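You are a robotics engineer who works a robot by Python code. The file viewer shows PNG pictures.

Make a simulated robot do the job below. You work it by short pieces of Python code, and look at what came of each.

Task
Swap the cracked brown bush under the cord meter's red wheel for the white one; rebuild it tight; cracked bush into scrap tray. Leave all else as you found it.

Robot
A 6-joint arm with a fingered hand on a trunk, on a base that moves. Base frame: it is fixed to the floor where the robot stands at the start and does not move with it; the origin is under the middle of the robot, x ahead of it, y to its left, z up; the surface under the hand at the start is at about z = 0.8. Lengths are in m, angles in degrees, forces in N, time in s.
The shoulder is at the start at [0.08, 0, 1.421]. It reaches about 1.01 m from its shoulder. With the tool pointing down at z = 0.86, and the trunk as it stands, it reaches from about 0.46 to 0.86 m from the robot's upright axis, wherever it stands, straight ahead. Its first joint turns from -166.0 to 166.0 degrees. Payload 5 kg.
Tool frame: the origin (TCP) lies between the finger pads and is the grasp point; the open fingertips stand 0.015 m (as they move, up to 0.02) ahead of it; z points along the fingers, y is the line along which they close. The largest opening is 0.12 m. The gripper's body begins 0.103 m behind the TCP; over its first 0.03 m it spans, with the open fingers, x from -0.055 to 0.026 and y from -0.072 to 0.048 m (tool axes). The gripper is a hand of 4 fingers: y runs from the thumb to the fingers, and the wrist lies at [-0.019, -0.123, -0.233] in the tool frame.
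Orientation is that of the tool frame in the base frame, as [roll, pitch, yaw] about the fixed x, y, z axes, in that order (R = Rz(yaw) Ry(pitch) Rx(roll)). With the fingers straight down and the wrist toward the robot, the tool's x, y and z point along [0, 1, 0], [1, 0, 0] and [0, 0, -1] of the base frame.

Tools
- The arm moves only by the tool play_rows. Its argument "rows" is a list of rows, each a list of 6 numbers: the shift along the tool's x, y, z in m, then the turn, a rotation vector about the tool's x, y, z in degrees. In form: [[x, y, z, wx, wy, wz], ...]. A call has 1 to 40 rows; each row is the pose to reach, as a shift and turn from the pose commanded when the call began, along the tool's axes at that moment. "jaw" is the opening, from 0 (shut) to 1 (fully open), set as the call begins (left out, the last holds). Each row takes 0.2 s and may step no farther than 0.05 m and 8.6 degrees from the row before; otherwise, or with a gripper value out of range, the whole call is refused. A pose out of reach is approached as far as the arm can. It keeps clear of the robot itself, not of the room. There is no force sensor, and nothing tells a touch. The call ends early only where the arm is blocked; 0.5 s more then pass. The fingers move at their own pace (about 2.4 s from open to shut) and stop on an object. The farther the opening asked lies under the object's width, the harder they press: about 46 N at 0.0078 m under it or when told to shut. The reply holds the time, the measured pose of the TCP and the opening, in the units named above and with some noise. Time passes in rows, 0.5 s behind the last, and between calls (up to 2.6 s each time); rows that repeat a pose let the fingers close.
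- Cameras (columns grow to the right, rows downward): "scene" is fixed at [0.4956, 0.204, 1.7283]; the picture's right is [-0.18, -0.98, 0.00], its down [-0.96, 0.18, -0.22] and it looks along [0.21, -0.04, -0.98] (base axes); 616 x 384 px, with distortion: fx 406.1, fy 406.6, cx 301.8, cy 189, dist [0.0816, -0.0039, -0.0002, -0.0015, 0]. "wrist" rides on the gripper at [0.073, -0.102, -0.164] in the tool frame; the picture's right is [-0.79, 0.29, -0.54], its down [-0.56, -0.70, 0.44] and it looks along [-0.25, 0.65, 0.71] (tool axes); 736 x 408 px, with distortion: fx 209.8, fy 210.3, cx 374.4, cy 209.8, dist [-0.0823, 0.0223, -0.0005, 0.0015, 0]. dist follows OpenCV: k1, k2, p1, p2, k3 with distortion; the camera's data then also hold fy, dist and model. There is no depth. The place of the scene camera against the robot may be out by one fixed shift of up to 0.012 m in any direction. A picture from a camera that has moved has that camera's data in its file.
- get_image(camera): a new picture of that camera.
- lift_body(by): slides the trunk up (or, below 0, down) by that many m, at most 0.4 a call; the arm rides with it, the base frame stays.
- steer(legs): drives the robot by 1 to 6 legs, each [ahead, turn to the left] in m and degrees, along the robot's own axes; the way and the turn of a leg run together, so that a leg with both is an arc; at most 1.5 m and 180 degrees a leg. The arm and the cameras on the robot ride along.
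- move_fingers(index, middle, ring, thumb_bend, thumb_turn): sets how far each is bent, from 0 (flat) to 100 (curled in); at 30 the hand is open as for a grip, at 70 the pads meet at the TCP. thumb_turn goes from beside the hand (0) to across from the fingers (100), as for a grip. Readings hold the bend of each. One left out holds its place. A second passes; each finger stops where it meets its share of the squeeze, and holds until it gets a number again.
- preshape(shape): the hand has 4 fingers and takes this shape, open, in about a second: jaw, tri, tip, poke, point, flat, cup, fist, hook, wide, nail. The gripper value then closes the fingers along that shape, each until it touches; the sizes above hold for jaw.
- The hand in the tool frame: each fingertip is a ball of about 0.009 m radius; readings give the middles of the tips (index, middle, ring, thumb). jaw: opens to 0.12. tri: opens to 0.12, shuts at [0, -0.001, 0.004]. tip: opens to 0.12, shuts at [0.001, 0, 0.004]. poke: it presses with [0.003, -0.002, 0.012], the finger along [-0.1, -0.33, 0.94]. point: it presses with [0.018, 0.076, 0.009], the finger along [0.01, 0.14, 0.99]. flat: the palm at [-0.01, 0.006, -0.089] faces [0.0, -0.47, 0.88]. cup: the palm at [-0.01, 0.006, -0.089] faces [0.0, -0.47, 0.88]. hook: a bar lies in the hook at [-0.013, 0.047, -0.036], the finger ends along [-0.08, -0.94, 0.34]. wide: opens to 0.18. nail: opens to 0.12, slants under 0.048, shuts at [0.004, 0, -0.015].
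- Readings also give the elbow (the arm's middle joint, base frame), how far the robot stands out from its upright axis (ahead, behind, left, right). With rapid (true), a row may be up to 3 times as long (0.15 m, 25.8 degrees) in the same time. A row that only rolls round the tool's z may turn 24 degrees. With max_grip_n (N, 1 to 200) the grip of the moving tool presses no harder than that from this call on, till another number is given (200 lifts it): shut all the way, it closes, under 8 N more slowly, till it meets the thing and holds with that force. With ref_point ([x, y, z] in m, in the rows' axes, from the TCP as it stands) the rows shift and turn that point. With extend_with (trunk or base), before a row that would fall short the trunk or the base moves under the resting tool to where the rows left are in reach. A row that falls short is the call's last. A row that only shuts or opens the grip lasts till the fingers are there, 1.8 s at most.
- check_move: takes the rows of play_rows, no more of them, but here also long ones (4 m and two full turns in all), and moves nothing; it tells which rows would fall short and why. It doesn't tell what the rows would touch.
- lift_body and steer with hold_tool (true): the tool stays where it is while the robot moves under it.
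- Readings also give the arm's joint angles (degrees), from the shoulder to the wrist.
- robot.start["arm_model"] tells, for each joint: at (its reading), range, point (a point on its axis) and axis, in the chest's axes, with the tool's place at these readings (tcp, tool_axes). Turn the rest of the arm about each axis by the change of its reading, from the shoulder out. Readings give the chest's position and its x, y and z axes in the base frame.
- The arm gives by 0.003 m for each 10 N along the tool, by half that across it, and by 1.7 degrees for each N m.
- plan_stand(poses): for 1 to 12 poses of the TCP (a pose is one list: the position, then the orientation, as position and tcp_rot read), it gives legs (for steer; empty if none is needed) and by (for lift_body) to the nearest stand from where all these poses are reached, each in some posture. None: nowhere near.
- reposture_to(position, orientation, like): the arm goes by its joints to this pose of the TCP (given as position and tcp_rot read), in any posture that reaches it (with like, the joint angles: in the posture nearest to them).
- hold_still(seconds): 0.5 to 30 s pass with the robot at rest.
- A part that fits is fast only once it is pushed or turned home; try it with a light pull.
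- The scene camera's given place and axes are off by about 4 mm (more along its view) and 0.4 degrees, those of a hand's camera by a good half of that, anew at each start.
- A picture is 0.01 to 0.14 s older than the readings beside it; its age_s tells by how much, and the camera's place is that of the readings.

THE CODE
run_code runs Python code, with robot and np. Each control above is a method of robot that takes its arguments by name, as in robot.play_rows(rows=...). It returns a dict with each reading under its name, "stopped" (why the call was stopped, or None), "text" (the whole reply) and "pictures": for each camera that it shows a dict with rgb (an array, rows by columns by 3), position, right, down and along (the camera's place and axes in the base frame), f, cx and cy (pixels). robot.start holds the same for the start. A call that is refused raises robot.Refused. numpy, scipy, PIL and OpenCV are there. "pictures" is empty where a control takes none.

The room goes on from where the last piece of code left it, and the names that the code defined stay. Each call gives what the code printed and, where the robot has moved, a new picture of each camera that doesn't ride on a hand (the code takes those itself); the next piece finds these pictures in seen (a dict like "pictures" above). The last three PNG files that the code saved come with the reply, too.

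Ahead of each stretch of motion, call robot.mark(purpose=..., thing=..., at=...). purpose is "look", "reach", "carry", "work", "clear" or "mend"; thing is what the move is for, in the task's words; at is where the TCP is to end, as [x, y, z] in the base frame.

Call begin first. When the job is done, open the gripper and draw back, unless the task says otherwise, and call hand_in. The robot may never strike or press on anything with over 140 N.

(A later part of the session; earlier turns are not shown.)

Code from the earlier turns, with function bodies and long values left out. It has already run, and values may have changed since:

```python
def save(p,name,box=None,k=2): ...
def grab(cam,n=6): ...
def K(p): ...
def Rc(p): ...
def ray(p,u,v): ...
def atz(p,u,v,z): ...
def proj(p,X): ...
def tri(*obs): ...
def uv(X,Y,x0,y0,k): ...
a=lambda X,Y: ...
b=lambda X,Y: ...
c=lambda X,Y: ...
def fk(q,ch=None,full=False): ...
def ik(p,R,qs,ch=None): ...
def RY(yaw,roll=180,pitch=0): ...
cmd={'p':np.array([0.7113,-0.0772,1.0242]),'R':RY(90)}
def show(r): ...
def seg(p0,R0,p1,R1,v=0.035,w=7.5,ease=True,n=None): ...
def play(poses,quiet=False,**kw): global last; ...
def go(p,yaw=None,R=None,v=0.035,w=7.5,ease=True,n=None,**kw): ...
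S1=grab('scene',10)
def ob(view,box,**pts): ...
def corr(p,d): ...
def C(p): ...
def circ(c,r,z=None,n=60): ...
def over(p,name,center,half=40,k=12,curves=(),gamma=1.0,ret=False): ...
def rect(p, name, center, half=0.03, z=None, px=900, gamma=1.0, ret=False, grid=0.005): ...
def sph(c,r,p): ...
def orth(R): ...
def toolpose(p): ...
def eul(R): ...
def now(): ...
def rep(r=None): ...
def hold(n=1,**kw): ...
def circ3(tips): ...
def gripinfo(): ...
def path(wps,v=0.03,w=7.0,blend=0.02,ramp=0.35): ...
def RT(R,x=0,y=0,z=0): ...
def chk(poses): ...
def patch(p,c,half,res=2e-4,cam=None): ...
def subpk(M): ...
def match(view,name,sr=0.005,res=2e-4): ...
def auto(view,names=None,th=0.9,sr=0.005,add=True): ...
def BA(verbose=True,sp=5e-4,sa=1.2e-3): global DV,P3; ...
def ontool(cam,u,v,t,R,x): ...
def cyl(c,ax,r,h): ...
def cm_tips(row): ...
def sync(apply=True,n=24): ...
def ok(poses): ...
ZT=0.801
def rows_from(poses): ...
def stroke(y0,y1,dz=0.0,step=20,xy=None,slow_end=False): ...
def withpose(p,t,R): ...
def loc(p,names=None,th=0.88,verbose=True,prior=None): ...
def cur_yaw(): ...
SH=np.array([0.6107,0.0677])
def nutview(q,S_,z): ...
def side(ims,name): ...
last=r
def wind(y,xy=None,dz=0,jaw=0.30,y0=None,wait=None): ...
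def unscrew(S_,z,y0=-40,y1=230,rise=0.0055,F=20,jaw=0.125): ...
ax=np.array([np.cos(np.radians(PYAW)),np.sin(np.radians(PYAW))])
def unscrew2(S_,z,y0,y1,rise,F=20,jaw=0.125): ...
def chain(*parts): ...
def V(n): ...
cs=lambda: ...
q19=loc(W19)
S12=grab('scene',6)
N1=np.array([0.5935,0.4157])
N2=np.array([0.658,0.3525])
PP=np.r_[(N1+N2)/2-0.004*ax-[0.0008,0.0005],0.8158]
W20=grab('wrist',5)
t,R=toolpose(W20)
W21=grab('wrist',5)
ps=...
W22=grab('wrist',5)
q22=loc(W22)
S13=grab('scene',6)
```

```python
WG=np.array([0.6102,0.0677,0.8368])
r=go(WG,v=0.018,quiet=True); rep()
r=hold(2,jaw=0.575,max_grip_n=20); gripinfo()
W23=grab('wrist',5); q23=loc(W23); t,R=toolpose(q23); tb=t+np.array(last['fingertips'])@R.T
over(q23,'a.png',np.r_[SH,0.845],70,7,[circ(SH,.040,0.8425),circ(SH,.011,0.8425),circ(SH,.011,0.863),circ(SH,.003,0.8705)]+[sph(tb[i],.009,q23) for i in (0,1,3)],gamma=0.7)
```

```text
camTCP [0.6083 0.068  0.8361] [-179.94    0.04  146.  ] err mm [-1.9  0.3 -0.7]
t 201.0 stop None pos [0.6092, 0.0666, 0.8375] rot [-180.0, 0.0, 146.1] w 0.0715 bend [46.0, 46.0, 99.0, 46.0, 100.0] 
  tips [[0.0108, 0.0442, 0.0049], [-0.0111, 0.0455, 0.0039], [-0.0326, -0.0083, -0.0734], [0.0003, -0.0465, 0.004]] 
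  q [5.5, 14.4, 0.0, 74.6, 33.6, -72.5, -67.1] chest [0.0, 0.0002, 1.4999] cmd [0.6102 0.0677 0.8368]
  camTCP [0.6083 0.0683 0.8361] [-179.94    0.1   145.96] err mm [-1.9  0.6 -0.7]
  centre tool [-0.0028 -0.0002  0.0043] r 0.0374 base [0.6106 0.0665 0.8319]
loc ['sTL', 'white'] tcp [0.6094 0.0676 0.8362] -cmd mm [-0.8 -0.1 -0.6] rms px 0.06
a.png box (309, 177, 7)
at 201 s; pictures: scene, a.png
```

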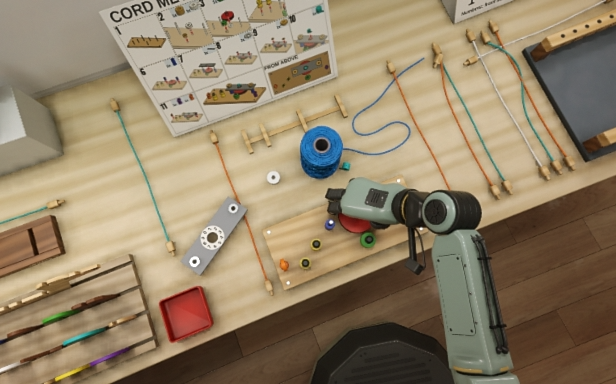

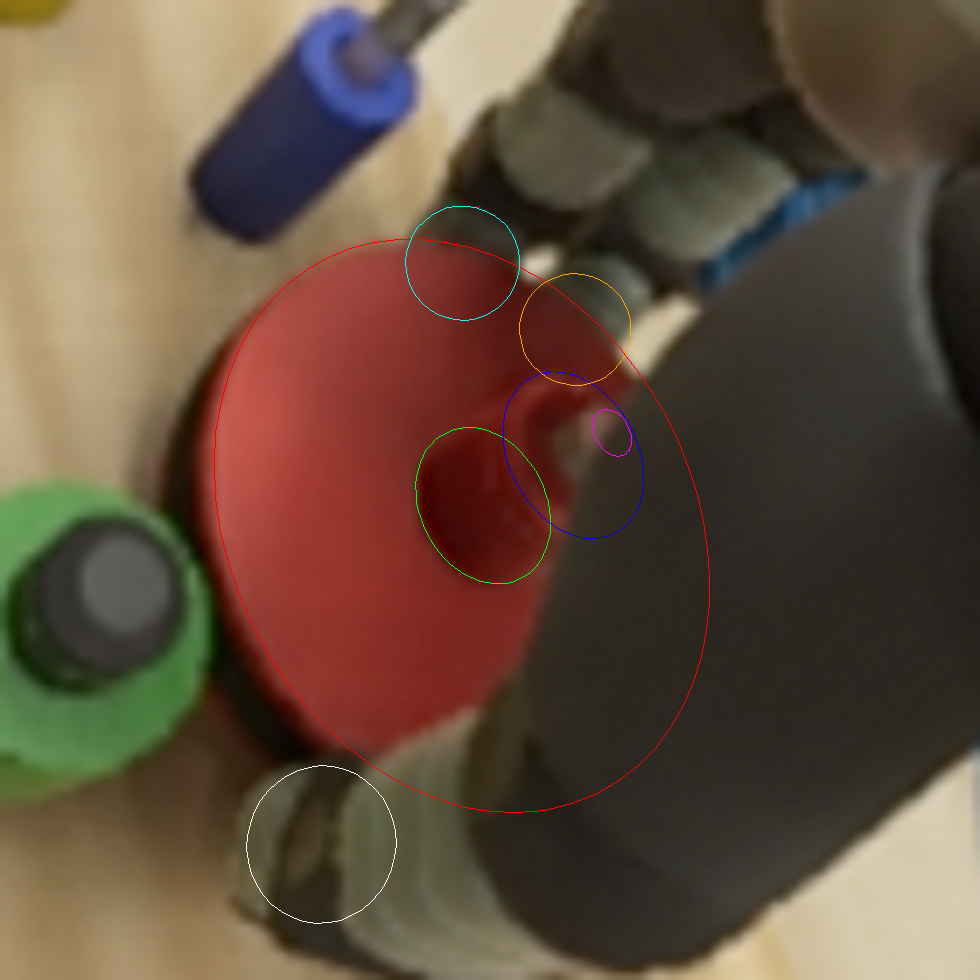

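```python
WP=np.array([0.512,0.347])
robot.mark(purpose='carry',thing='red wheel to the table',at=[*map(float,WP),0.816])
r=go(WG+[0,0,0.07],v=0.012); gripinfo()
W24=grab('wrist',5); q24=loc(W24); t,R=toolpose(q24); c=np.r_[SH,0]+[0,0,0]
side([over(q23,'',np.r_[SH,0.845],70,6,[],gamma=0.7,ret=True),over(q24,'',np.r_[SH,0.915],70,6,[circ(SH,.040,0.9125),circ(SH,.011,0.9125),circ(SH,.011,0.933)],gamma=0.7,ret=True)],'a.png'); save(W24,'w.png',None,2)
```

```text
t 203.1 stop None pos [0.6109, 0.066, 0.9072] rot [-180.0, 0.1, 145.8] w 0.0714 bend [47.0, 46.0, 100.0, 46.0, 100.0] 
  tips [[0.0114, 0.0446, 0.0051], [-0.0116, 0.0458, 0.0046], [-0.0323, -0.0055, -0.0772], [-0.0004, -0.0462, 0.0035]] 
  q [5.5, 14.5, 0.0, 86.2, 32.2, -82.3, -60.6] chest [-0.0001, 0.0002, 1.4999] cmd [0.6102 0.0677 0.9068]
  camTCP [0.6112 0.0677 0.9056] [-179.85    0.11  145.96] err mm [ 1.   0.  -1.2]
  centre tool [-0.0024  0.0002  0.0044] r 0.0375 base [0.6134 0.0665 0.9012]
loc ['white', 'y1'] tcp [0.6121 0.0677 0.9059] -cmd mm [ 1.9  0.  -0.9] rms px 0.08
 box (309, 177, 6)
 box (307, 177, 6)
at 203 s; pictures: scene, a.png, w.png
```

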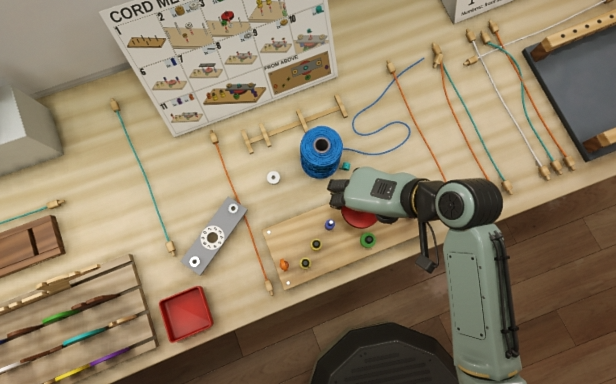

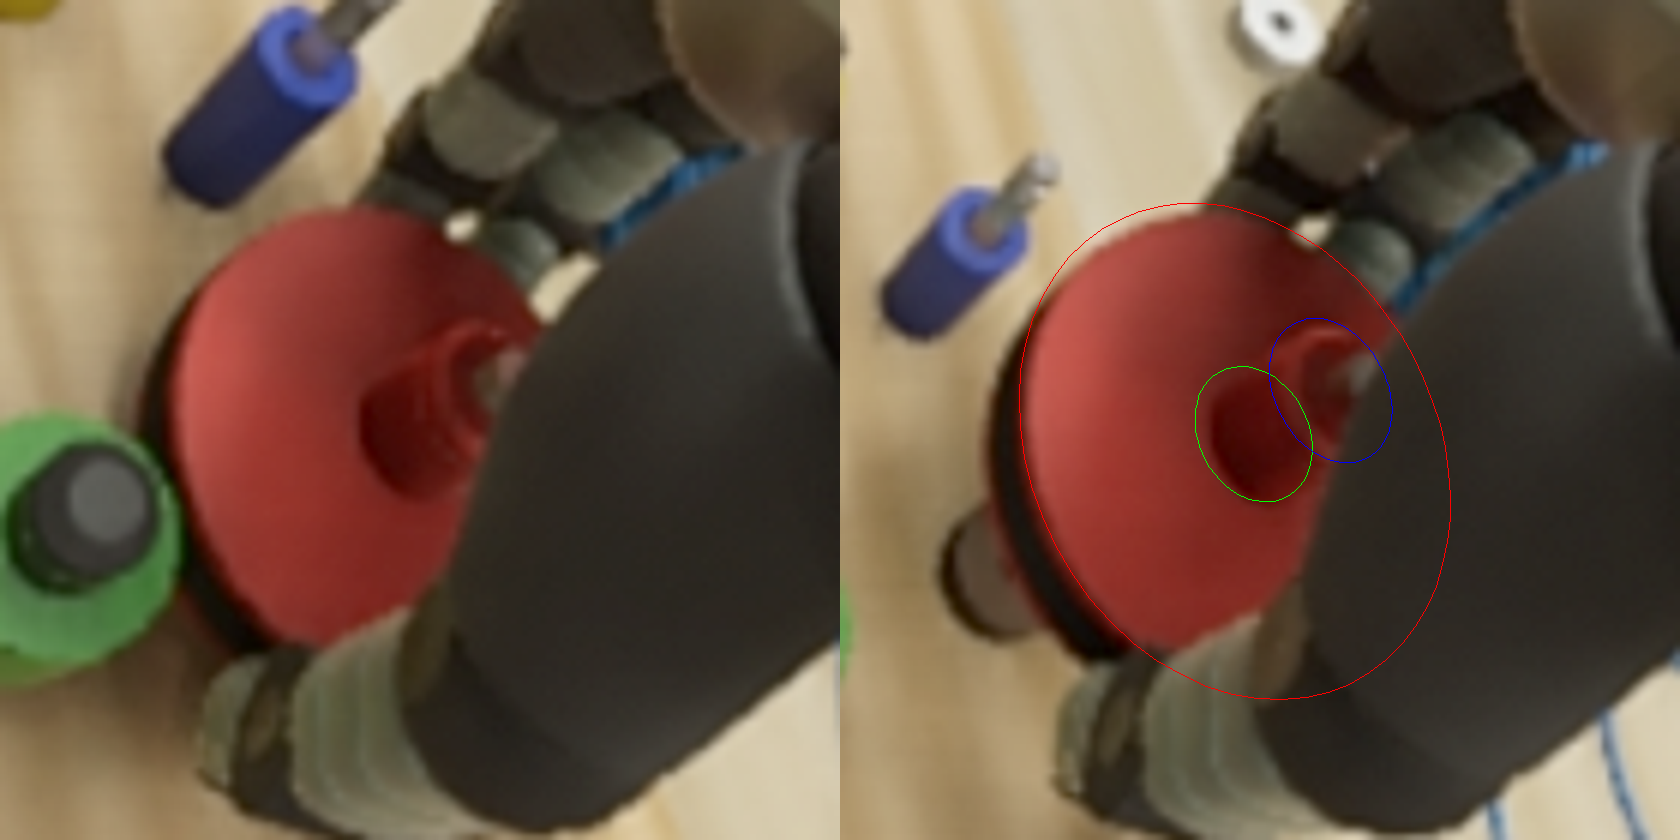

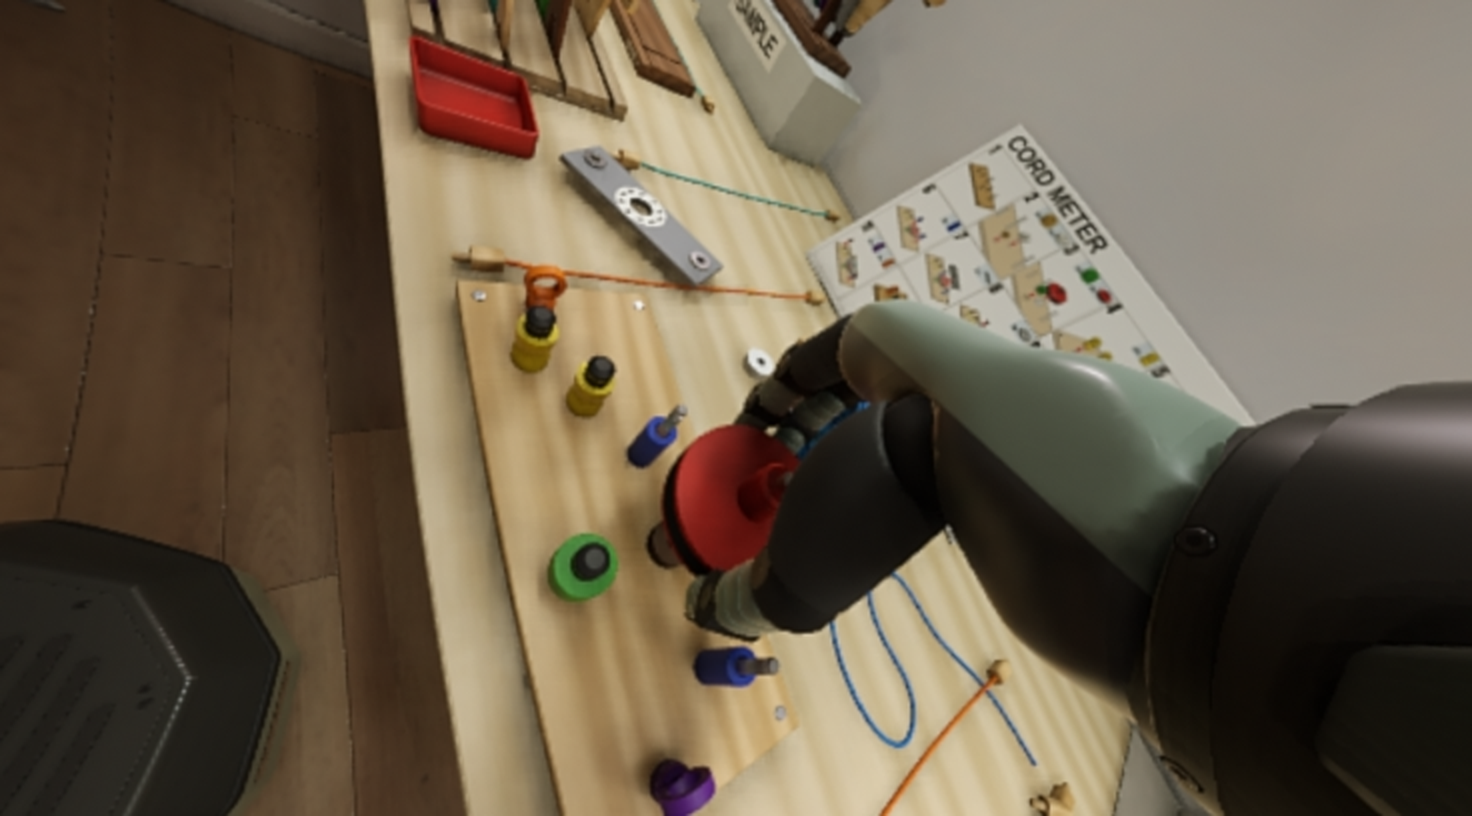

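```python
ps=path([([0.60,0.10,0.915],RY(143)),([0.54,0.27,0.905],RY(118)),([0.514,0.342,0.87],RY(106)),([*WP,0.835],RY(105))],v=0.03,w=6,blend=0.015)
ps=chain(lambda:ps,lambda:seg(cmd['p'],cmd['R'],np.r_[WP,0.815],RY(105),v=0.008))
assert ok(ps); r=play(ps); gripinfo()
W25=grab('wrist',4); S14=grab('scene',8)
save(W25,'w.png',None,1.5)
side([rect(S14,'',np.r_[SH,0.823],0.03,px=800,ret=True),rect(S14,'',P3['white'],0.03,px=800,ret=True)],'a.png')
```

```text
t 207.2 stop None pos [0.5128, 0.3456, 0.8154] rot [-179.9, 0.1, 104.7] w 0.0712 bend [47.0, 46.0, 100.0, 46.0, 100.0] 
  tips [[0.0106, 0.0441, 0.005], [-0.0109, 0.0449, 0.0053], [-0.0323, -0.0055, -0.0772], [-0.0005, -0.0484, 0.0031]] 
  q [-42.9, 8.3, 0.0, 79.1, -20.1, -55.6, 34.7] chest [-0.0001, 0.0002, 1.5] cmd [0.512 0.347 0.815]
  camTCP [0.5147 0.348  0.8141] [-179.9     0.1   104.88] err mm [ 2.7  1.  -0.9]
  centre tool [-0.0019 -0.0013  0.0045] r 0.0381 base [0.5139 0.3459 0.8097]
at 207 s; pictures: scene, w.png, a.png
```

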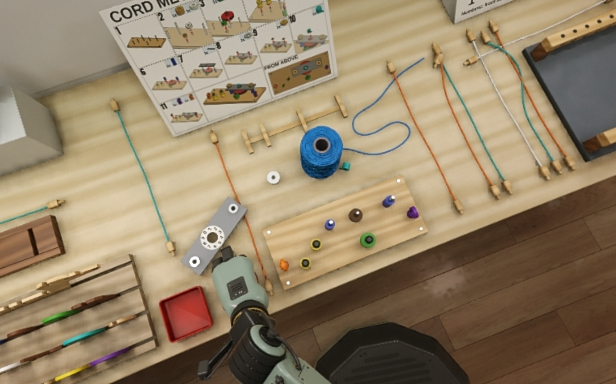

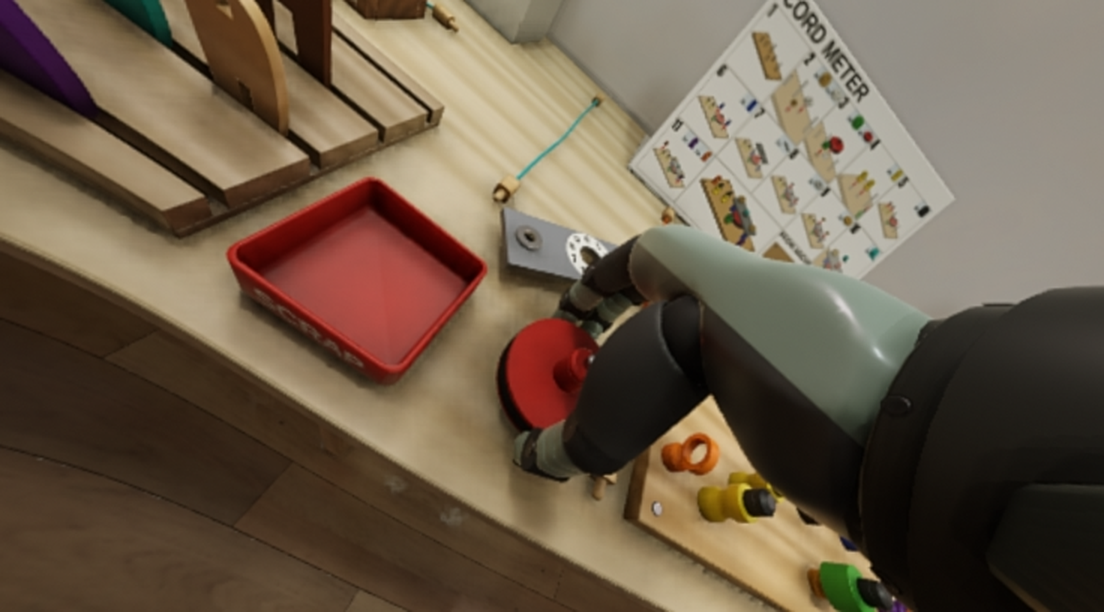

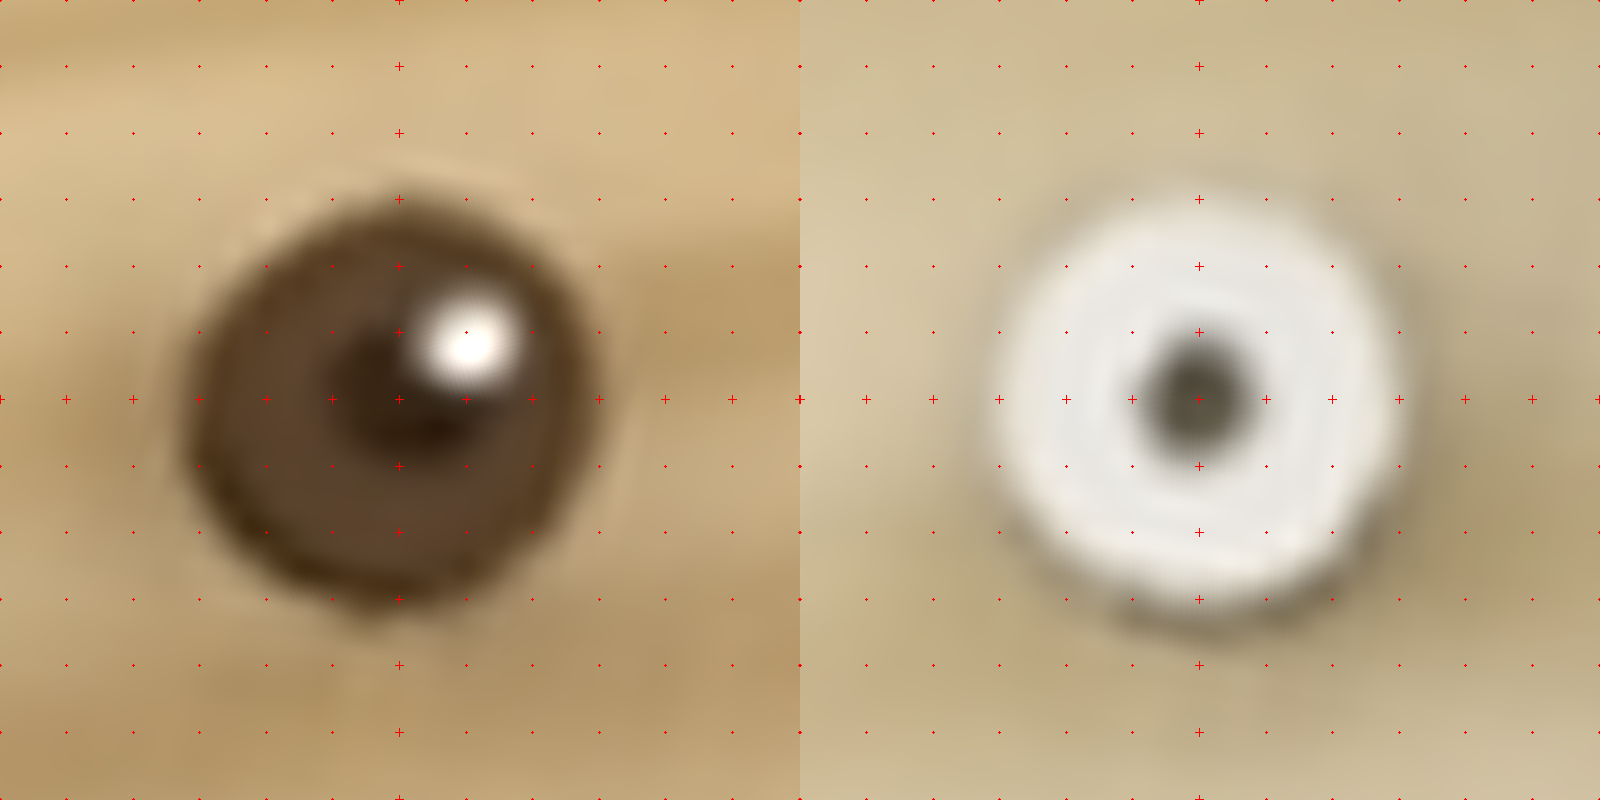

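```python
robot.mark(purpose='clear',thing='red wheel',at=[*map(float,WP),0.89])
r=hold(2,jaw=0.77,quiet=True); W26=grab('wrist',4)
ps=path([([*WP,0.875],RY(105)),([0.54,0.27,0.915],RY(118))],v=0.03,w=8,blend=0.015); assert ok(ps)
r=play(ps,quiet=True)
robot.mark(purpose='reach',thing='cracked brown bush',at=[*map(float,SH),0.815])
r=robot.preshape(shape='nail'); last=r; show(r)
ps=path([([0.605,0.09,0.915],RY(143)),([*SH,0.90],RY(146)),([*SH,0.878],RY(146))],v=0.03,w=6,blend=0.012); assert ok(ps)
r=play(ps,jaw=0.34); rep(); print(r['text'])
W27=grab('wrist',5); q27=loc(W27); t,R=toolpose(q27); tb=t+np.array(last['fingertips'])@R.T; save(W27,'w.png',None,2)
over(q27,'a.png',np.r_[SH,0.85],65,7,[circ(SH,.015,0.8235),circ(SH,.015,0.8135),circ(SH,.004,0.856)]+[sph(tb[i],.009,q27) for i in (0,1,3)],gamma=0.7)
```

```text
t 211.8 stop None pos [0.5408, 0.2705, 0.9176] rot [-180.0, -0.2, 117.7] w 0.1141 bend [30.0, 92.0, 95.0, 30.0, 97.0] 
  tips [[0.001, 0.0691, 0.0032], [-0.0114, -0.0039, -0.0531], [-0.0326, -0.0081, -0.0653], [0.0, -0.0699, 0.0027]] 
  q [-28.4, 4.7, 0.0, 100.7, -0.2, -68.3, 0.7] chest [-0.0002, 0.0002, 1.4999] cmd [0.54  0.27  0.915]
t 214.4 stop None pos [0.6109, 0.0658, 0.8782] rot [179.9, -0.1, 146.1] w 0.0407 bend [67.0, 93.0, 95.0, 48.0, 100.0] 
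  tips [[0.0036, 0.0293, -0.0147], [-0.0123, -0.0042, -0.0561], [-0.0332, -0.0085, -0.065], [0.003, -0.0298, -0.0165]] 
  q [5.6, 14.4, 0.0, 81.7, 32.9, -78.6, -63.3] chest [0.0001, -0.0001, 1.5] cmd [0.6107 0.0677 0.878 ]
  camTCP [0.6112 0.067  0.878 ] [-180.     -0.06  146.22] err mm [ 0.5 -0.7  0. ]
clock: 214.4
position: [0.6109, 0.0658, 0.8782]
tcp_rot: [179.9, -0.1, 146.1]
gripper_width: 0.0407
shape: nail
bend: [67.0, 93.0, 95.0, 48.0, 100.0]
fingertips: [[0.0036, 0.0293, -0.0147], [-0.0123, -0.0042, -0.0561], [-0.0332, -0.0085, -0.065], [0.003, -0.0298, -0.0165]]
joint angles: [5.6, 14.4, 0.0, 81.7, 32.9, -78.6, -63.3]
elbow: [0.2183, -0.0132, 1.1125]
joints allow a turn about the tool's z of: [200.0, -90.0]
trunk travel left (down, up): [-0.778, 0.062]
robot x, y, heading: [-0.0026, 0.0026, -0.1]
stands out: [0.681, 0.296, 0.338, 0.338]
chest position: [0.0001, -0.0001, 1.5]
chest axes: [[1.0, 0.0, -0.0002], [0.0, 1.0, 0.0001], [0.0002, -0.0001, 1.0]]
loc ['sTL', 'white'] tcp [0.6119 0.0674 0.8789] -cmd mm [ 1.2 -0.3  0.9] rms px 0.09
a.png box (292, 193, 7)
at 214 s; pictures: scene, w.png, a.png
```

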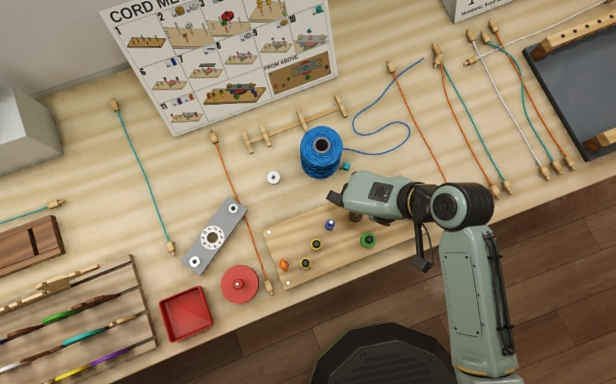

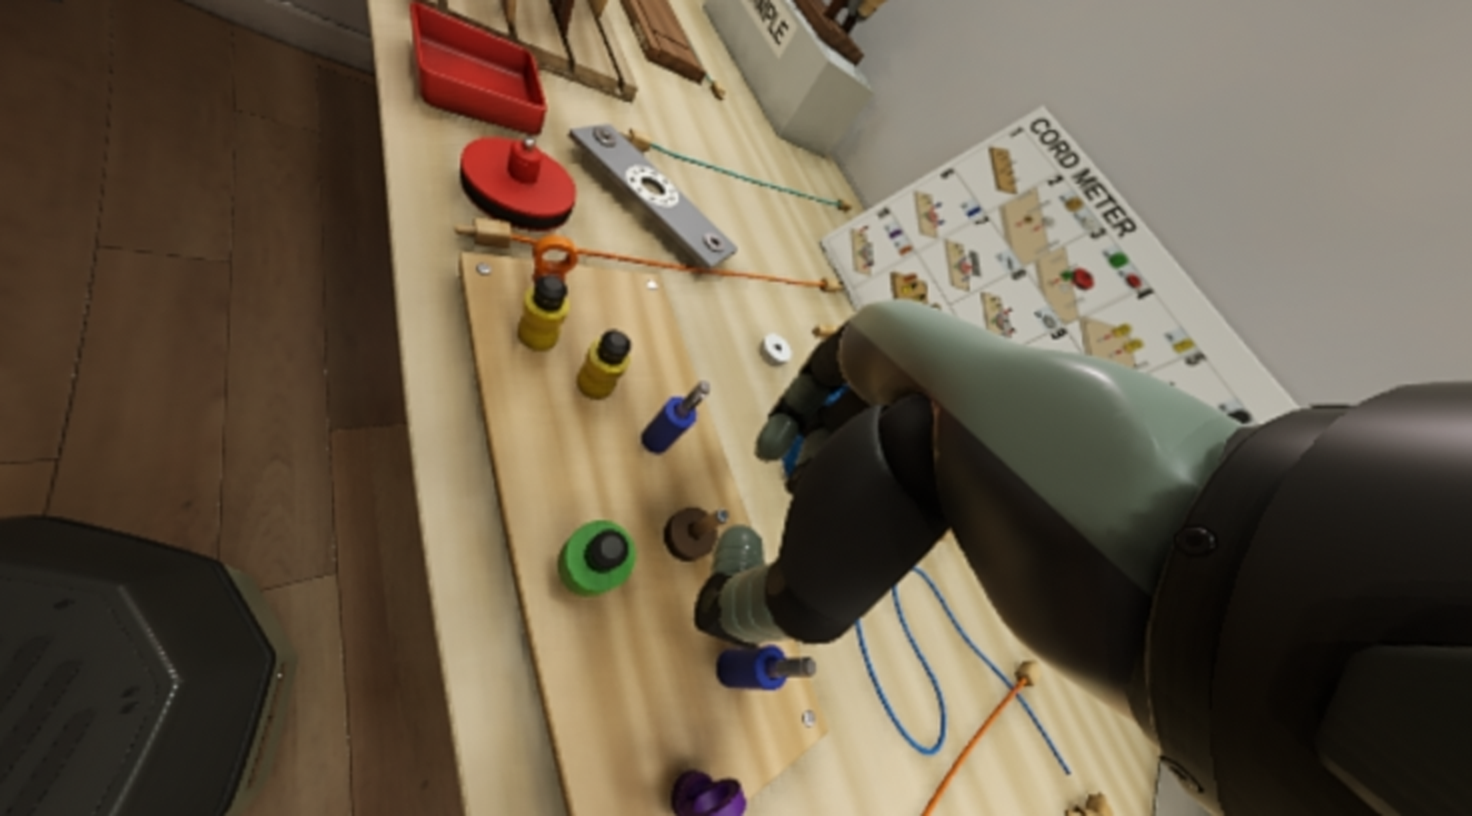

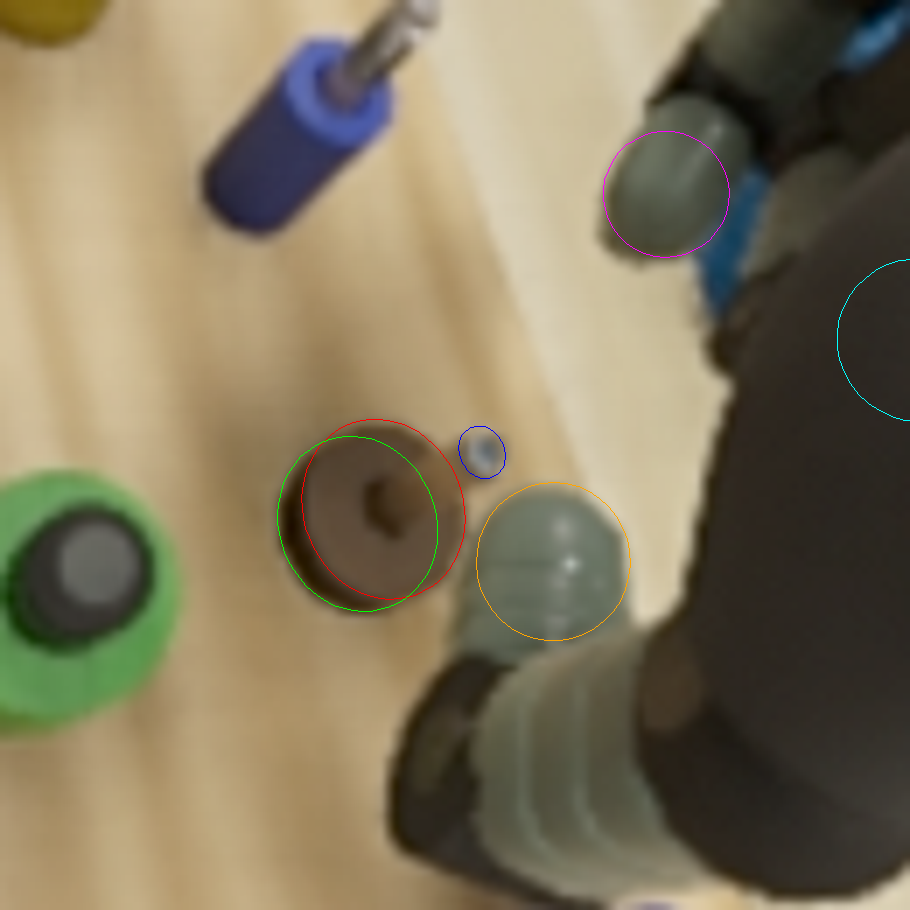

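```python
R146=RY(146); BG=np.r_[SH,0.8085]-R146@np.array([0.0038,0,0])
ps=path([([*BG[:2],0.862],R146),([*BG[:2],0.818],R146)],v=0.016,blend=0.006)
ps=chain(lambda:ps,lambda:seg(cmd['p'],cmd['R'],BG,R146,n=3,ease=False)); assert ok(ps)
r=play(ps); rep()
W28=grab('wrist',5); q28=loc(W28); t,R=toolpose(q28); tb=t+np.array(last['fingertips'])@R.T; print(tb, R.T@(np.r_[SH,0.8185]-t))
over(q28,'a.png',np.r_[SH,0.82],55,8,[circ(SH,.015,0.8235),circ(SH,.015,0.8135),circ(SH,.004,0.856)]+[sph(tb[i],.009,q28) for i in (0,3)],gamma=0.6)
```

```text
t 216.8 stop None pos [0.6164, 0.0656, 0.8108] rot [179.8, 0.0, 146.1] w 0.0401 bend [68.0, 93.0, 95.0, 48.0, 100.0] 
  tips [[0.0036, 0.0293, -0.0147], [-0.0123, -0.0042, -0.0561], [-0.0332, -0.0085, -0.065], [0.0015, -0.0296, -0.0165]] 
  q [5.8, 16.3, 0.0, 67.2, 35.2, -68.1, -70.9] chest [-0.0006, 0.0001, 1.5] cmd [0.6139 0.0656 0.8085]
  camTCP [0.615  0.0665 0.8089] [179.89  -0.03 146.22] err mm [1.1 0.9 0.4]
loc ['sTL', 'white'] tcp [0.6159 0.0667 0.8094] -cmd mm [2.1 1.1 0.9] rms px 0.16
[[0.6292 0.093  0.8241]
 [0.6238 0.0562 0.8655]
 [0.6387 0.041  0.8743]
 [0.5982 0.0429 0.8258]] [ 0.0049 -0.0021 -0.0091]
a.png box (319, 191, 8)
at 217 s; pictures: scene, a.png
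```

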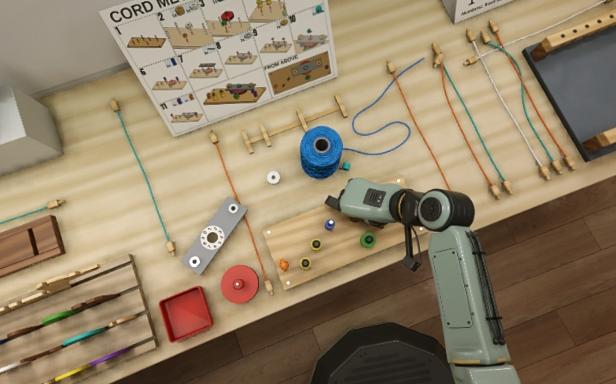

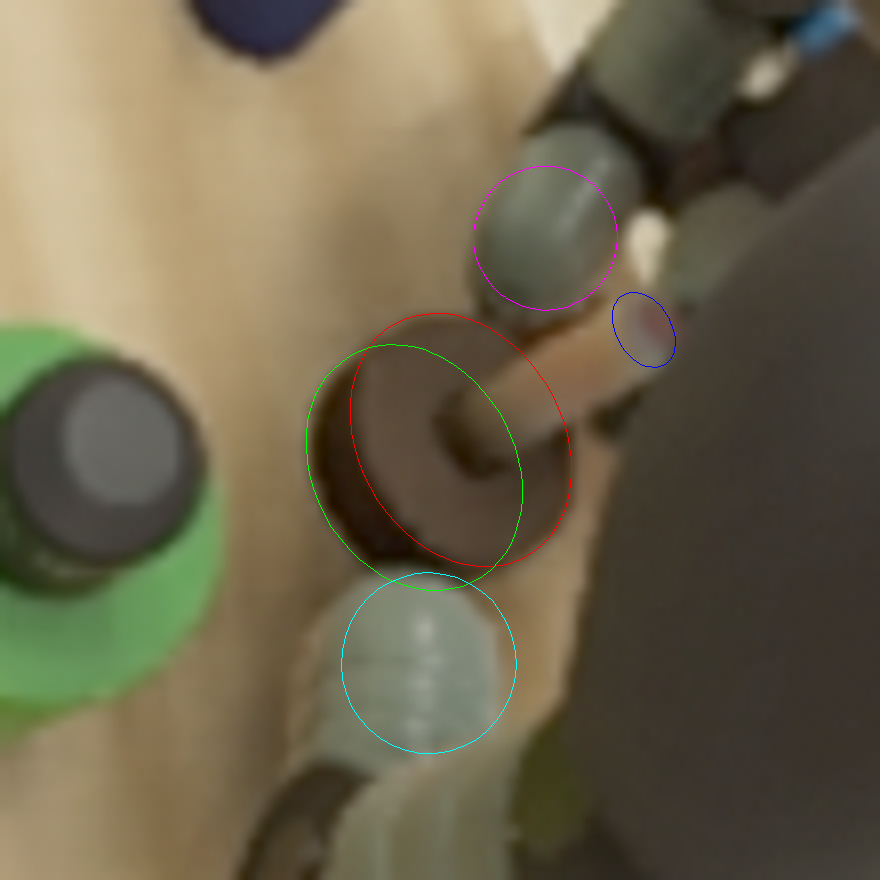

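```python
r=go(cmd['p']+[-0.0022,-0.0007,-0.002],n=1); rep()
r=hold(1,jaw=0.0,max_grip_n=5); rep()
W29=grab('wrist',5); q29=loc(W29); t,R=toolpose(q29); tb=t+np.array(last['fingertips'])@R.T; print(tb, R.T@(np.r_[SH,0.8185]-t))
over(q29,'a.png',np.r_[SH,0.82],55,8,[circ(SH,.015,0.8235),circ(SH,.015,0.8135),circ(SH,.004,0.856)]+[sph(tb[i],.009,q29) for i in (0,3)],gamma=0.6)
```

```text
t 217.3 stop None pos [0.6143, 0.0645, 0.8106] rot [179.8, 0.0, 146.1] w 0.0405 bend [67.0, 93.0, 95.0, 48.0, 100.0] 
  tips [[0.0034, 0.0297, -0.0151], [-0.0123, -0.0042, -0.0561], [-0.0332, -0.0085, -0.065], [0.003, -0.0296, -0.0157]] 
  q [5.8, 16.1, 0.0, 67.4, 35.2, -68.1, -70.9] chest [-0.0005, 0.0001, 1.5] cmd [0.6117 0.0649 0.8065]
  camTCP [0.6149 0.0666 0.8101] [179.79   0.17 146.13] err mm [3.2 1.8 3.6]
t 218.0 stop None pos [0.614, 0.0647, 0.8103] rot [179.8, 0.0, 146.1] w 0.0325 bend [71.0, 93.0, 95.0, 48.0, 100.0] 
  tips [[0.0046, 0.0238, -0.0152], [-0.0123, -0.0042, -0.0561], [-0.0332, -0.0085, -0.065], [0.0031, -0.025, -0.0164]] 
  q [5.8, 16.1, 0.0, 67.4, 35.2, -68.1, -70.9] chest [-0.0004, 0.0001, 1.4999] cmd [0.6117 0.0649 0.8065]
  camTCP [0.6147 0.0669 0.8099] [179.77   0.11 146.14] err mm [3.  2.  3.4]
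loc ['white'] tcp [0.6148 0.0665 0.8095] -cmd mm [3.1 1.6 3. ] rms px 0.06
[[0.6242 0.0888 0.8248]
 [0.6225 0.056  0.8656]
 [0.6374 0.0408 0.8745]
 [0.5982 0.0474 0.8258]] [ 0.004  -0.0012 -0.009 ]
a.png box (320, 191, 8)
at 218 s; pictures: scene, a.png
```

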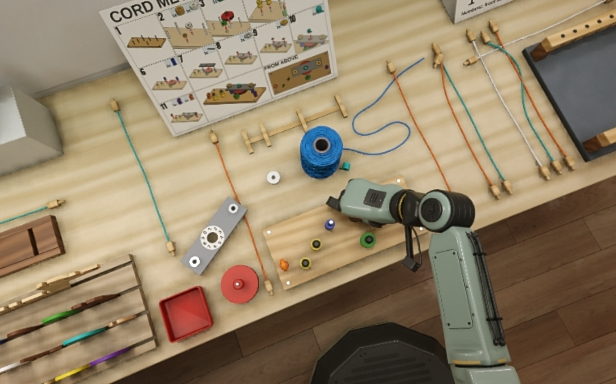

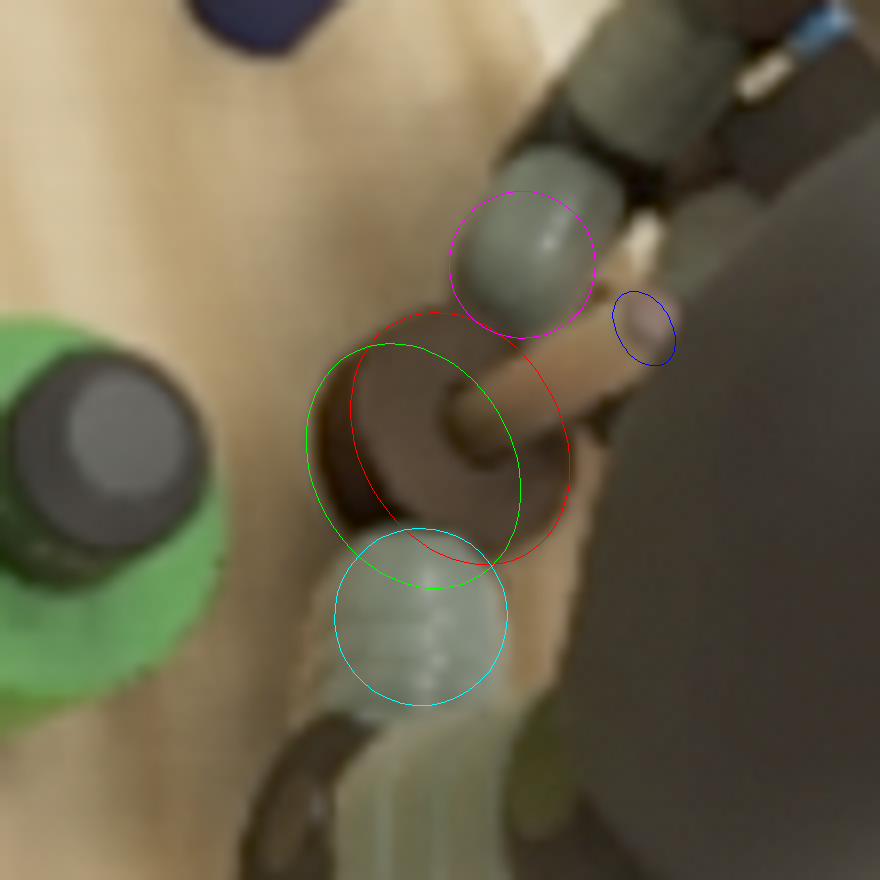

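```python
TRAY=np.array([0.475,0.462])
robot.mark(purpose='carry',thing='cracked brown bush to the scrap tray',at=[*map(float,TRAY),0.815])
p0=cmd['p'].copy(); zs=[0.8085,0.8095,0.812,0.817,0.825,0.833,0.841,0.849,0.857,0.863]
r=play([(np.r_[p0[:2]+[0.0005,0.0005],z],R146) for z in zs]); rep()
W30=grab('wrist',5); q30=loc(W30); t,R=toolpose(q30); tb=t+np.array(last['fingertips'])@R.T; cb=t+R@[0.004,-0.0005,0]
over(q30,'a.png',cb+[0,0,0.005],55,8,[circ(cb,.015,cb[2]+0.014),circ(cb,.015,cb[2]+0.004),circ(SH,.004,0.856)]+[sph(tb[i],.009,q30) for i in (0,3)],gamma=0.6)
```

```text
t 220.3 stop None pos [0.6126, 0.0641, 0.8633] rot [179.9, 0.0, 146.1] w 0.0253 bend [72.0, 100.0, 100.0, 48.0, 100.0] 
  tips [[0.0039, 0.0212, -0.0154], [-0.0104, -0.0036, -0.0674], [-0.0339, -0.0058, -0.0762], [0.0023, -0.0233, -0.0166]] 
  q [5.8, 14.7, 0.0, 78.5, 33.2, -76.3, -65.1] chest [-0.0002, 0.0001, 1.5] cmd [0.6122 0.0654 0.863 ]
  camTCP [0.6129 0.0655 0.8623] [179.98   0.09 146.17] err mm [ 0.7  0.1 -0.7]
loc ['sTL', 'white'] tcp [0.6135 0.0657 0.8626] -cmd mm [ 1.3  0.3 -0.4] rms px 0.11
a.png box (317, 192, 8)
at 220 s; pictures: scene, a.png
```

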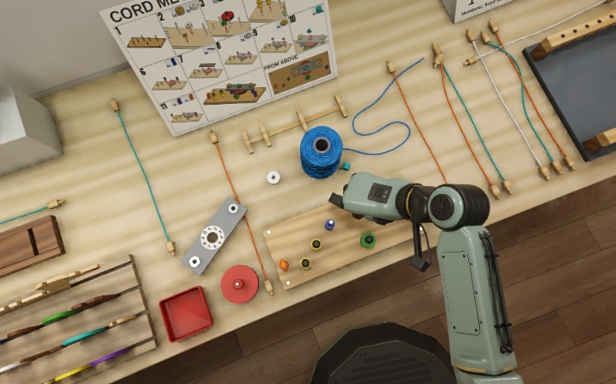

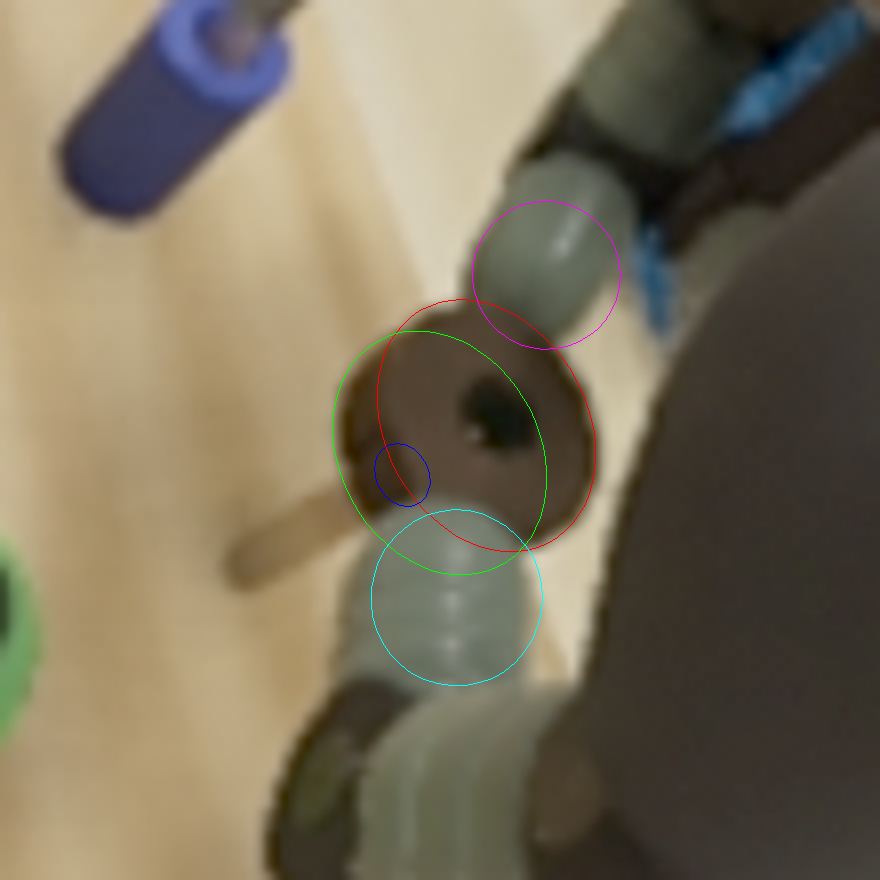

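```python
cs_=[tri((C(S1),*uv(x,y,0,0,2.5)),(C(W25),*uv(X,Y,0,0,1.5)))[0] for (x,y),(X,Y) in (((400,758),(372,180)),((501,716),(485,266)),((532,814),(394,372)),((429,855),(230,252)))]
print(np.array(cs_)); TRAY=np.mean(cs_,0)[:2]; zr=np.mean(cs_,0)[2]
TG=np.r_[TRAY,zr-0.010]-R146@np.array([0.004,0,0]); print(TG)
ps=path([([0.612,0.066,0.898],R146),([0.58,0.17,0.905],R146),([0.49,0.42,0.895],R146),([*TG[:2],0.86],R146),(TG,R146)],v=0.03,blend=0.012); assert ok(ps)
assert 0.818<zr<0.84
r=play(ps); rep()
W31=grab('wrist',4); save(W31,'w.png',None,2)
```

```text
[[0.5055 0.5096 0.8272]
 [0.5228 0.4275 0.8262]
 [0.4408 0.4115 0.8254]
 [0.4261 0.4922 0.8322]]
[0.4771 0.458  0.8177]
t 224.7 stop None pos [0.4761, 0.4574, 0.8171] rot [180.0, -0.1, 146.2] w 0.0247 bend [72.0, 100.0, 100.0, 48.0, 100.0] 
  tips [[0.0033, 0.0207, -0.0149], [-0.0104, -0.0036, -0.0674], [-0.0339, -0.0058, -0.0762], [0.0035, -0.0238, -0.0157]] 
  q [-45.0, 16.5, 0.0, 68.4, 9.0, -48.8, -14.9] chest [-0.0002, 0.0005, 1.4999] cmd [0.4771 0.458  0.8177]
  camTCP [0.4775 0.4607 0.8168] [-179.95   -0.1   146.2 ] err mm [ 0.4  2.7 -1. ]
at 225 s; pictures: scene, w.png
```

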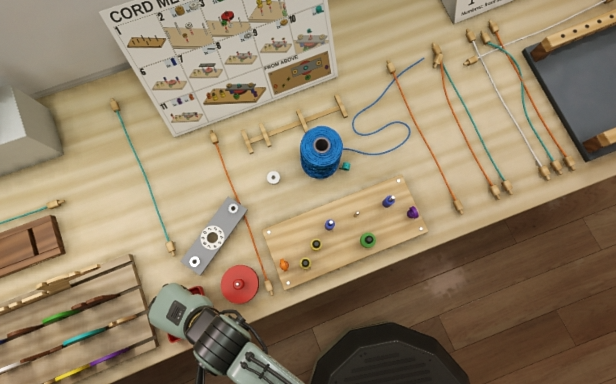

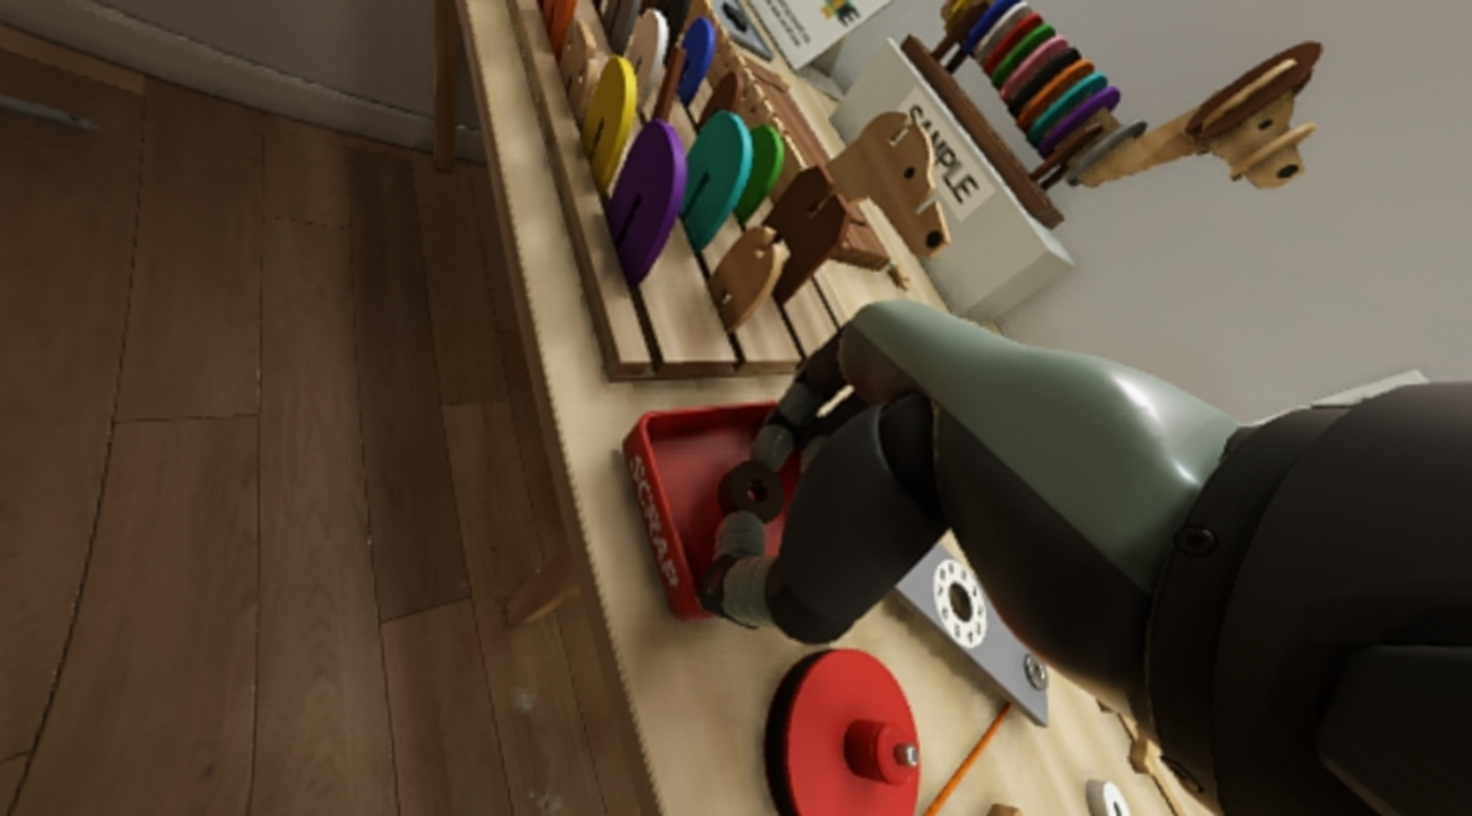

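```python
robot.mark(purpose='clear',thing='cracked brown bush in the scrap tray',at=[*map(float,TG[:2]),0.87])
r=hold(2,jaw=0.35,quiet=True)
WB=P3['white'][:2].copy(); R102=RY(102); WGp=np.r_[WB,ZT-0.0045]-R102@np.array([0.0037,0,0])
robot.mark(purpose='reach',thing='white bush',at=list(map(float,WGp)))
ps=path([([*TG[:2],0.868],R146),([0.60,0.37,0.885],RY(122)),([0.725,0.24,0.865],RY(103)),([*WGp[:2],0.84],R102),([*WGp[:2],0.808],R102)],v=0.032,w=7,blend=0.012)
assert ok(ps+[(WGp,R102)])
r=play(ps); rep()
W32=grab('wrist',5); q32=loc(W32,names=['white','spool','sTL']); t,R=toolpose(q32); tb=t+np.array(last['fingertips'])@R.T; print(R.T@(P3['white']-t))
over(q32,'a.png',P3['white'],55,8,[circ(WB,.015,0.8105),circ(WB,.015,0.801)]+[sph(tb[i],.009,q32) for i in (0,3)],gamma=0.8); save(W32,'w.png',None,1.5)
```

```text
t 230.0 stop None pos [0.7322, 0.2259, 0.8073] rot [-179.9, 0.1, 101.9] w 0.0422 bend [66.0, 93.0, 95.0, 48.0, 100.0] 
  tips [[0.0038, 0.0303, -0.0151], [-0.0111, -0.0041, -0.0563], [-0.0328, -0.0077, -0.064], [0.003, -0.0304, -0.0168]] 
  q [-18.8, 32.9, 0.0, 39.7, -7.0, -36.1, 11.2] chest [0.0002, 0.0002, 1.4999] cmd [0.7338 0.2294 0.808 ]
  camTCP [0.7334 0.2279 0.8059] [-179.94    0.08  101.99] err mm [-0.4 -1.5 -2.1]
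loc ['white'] tcp [0.7334 0.2271 0.8061] -cmd mm [-0.4 -2.2 -1.9] rms px 0.01
[ 0.0058  0.0009 -0.0034]
a.png box (315, 190, 8)
at 230 s; pictures: scene, a.png, w.png
```

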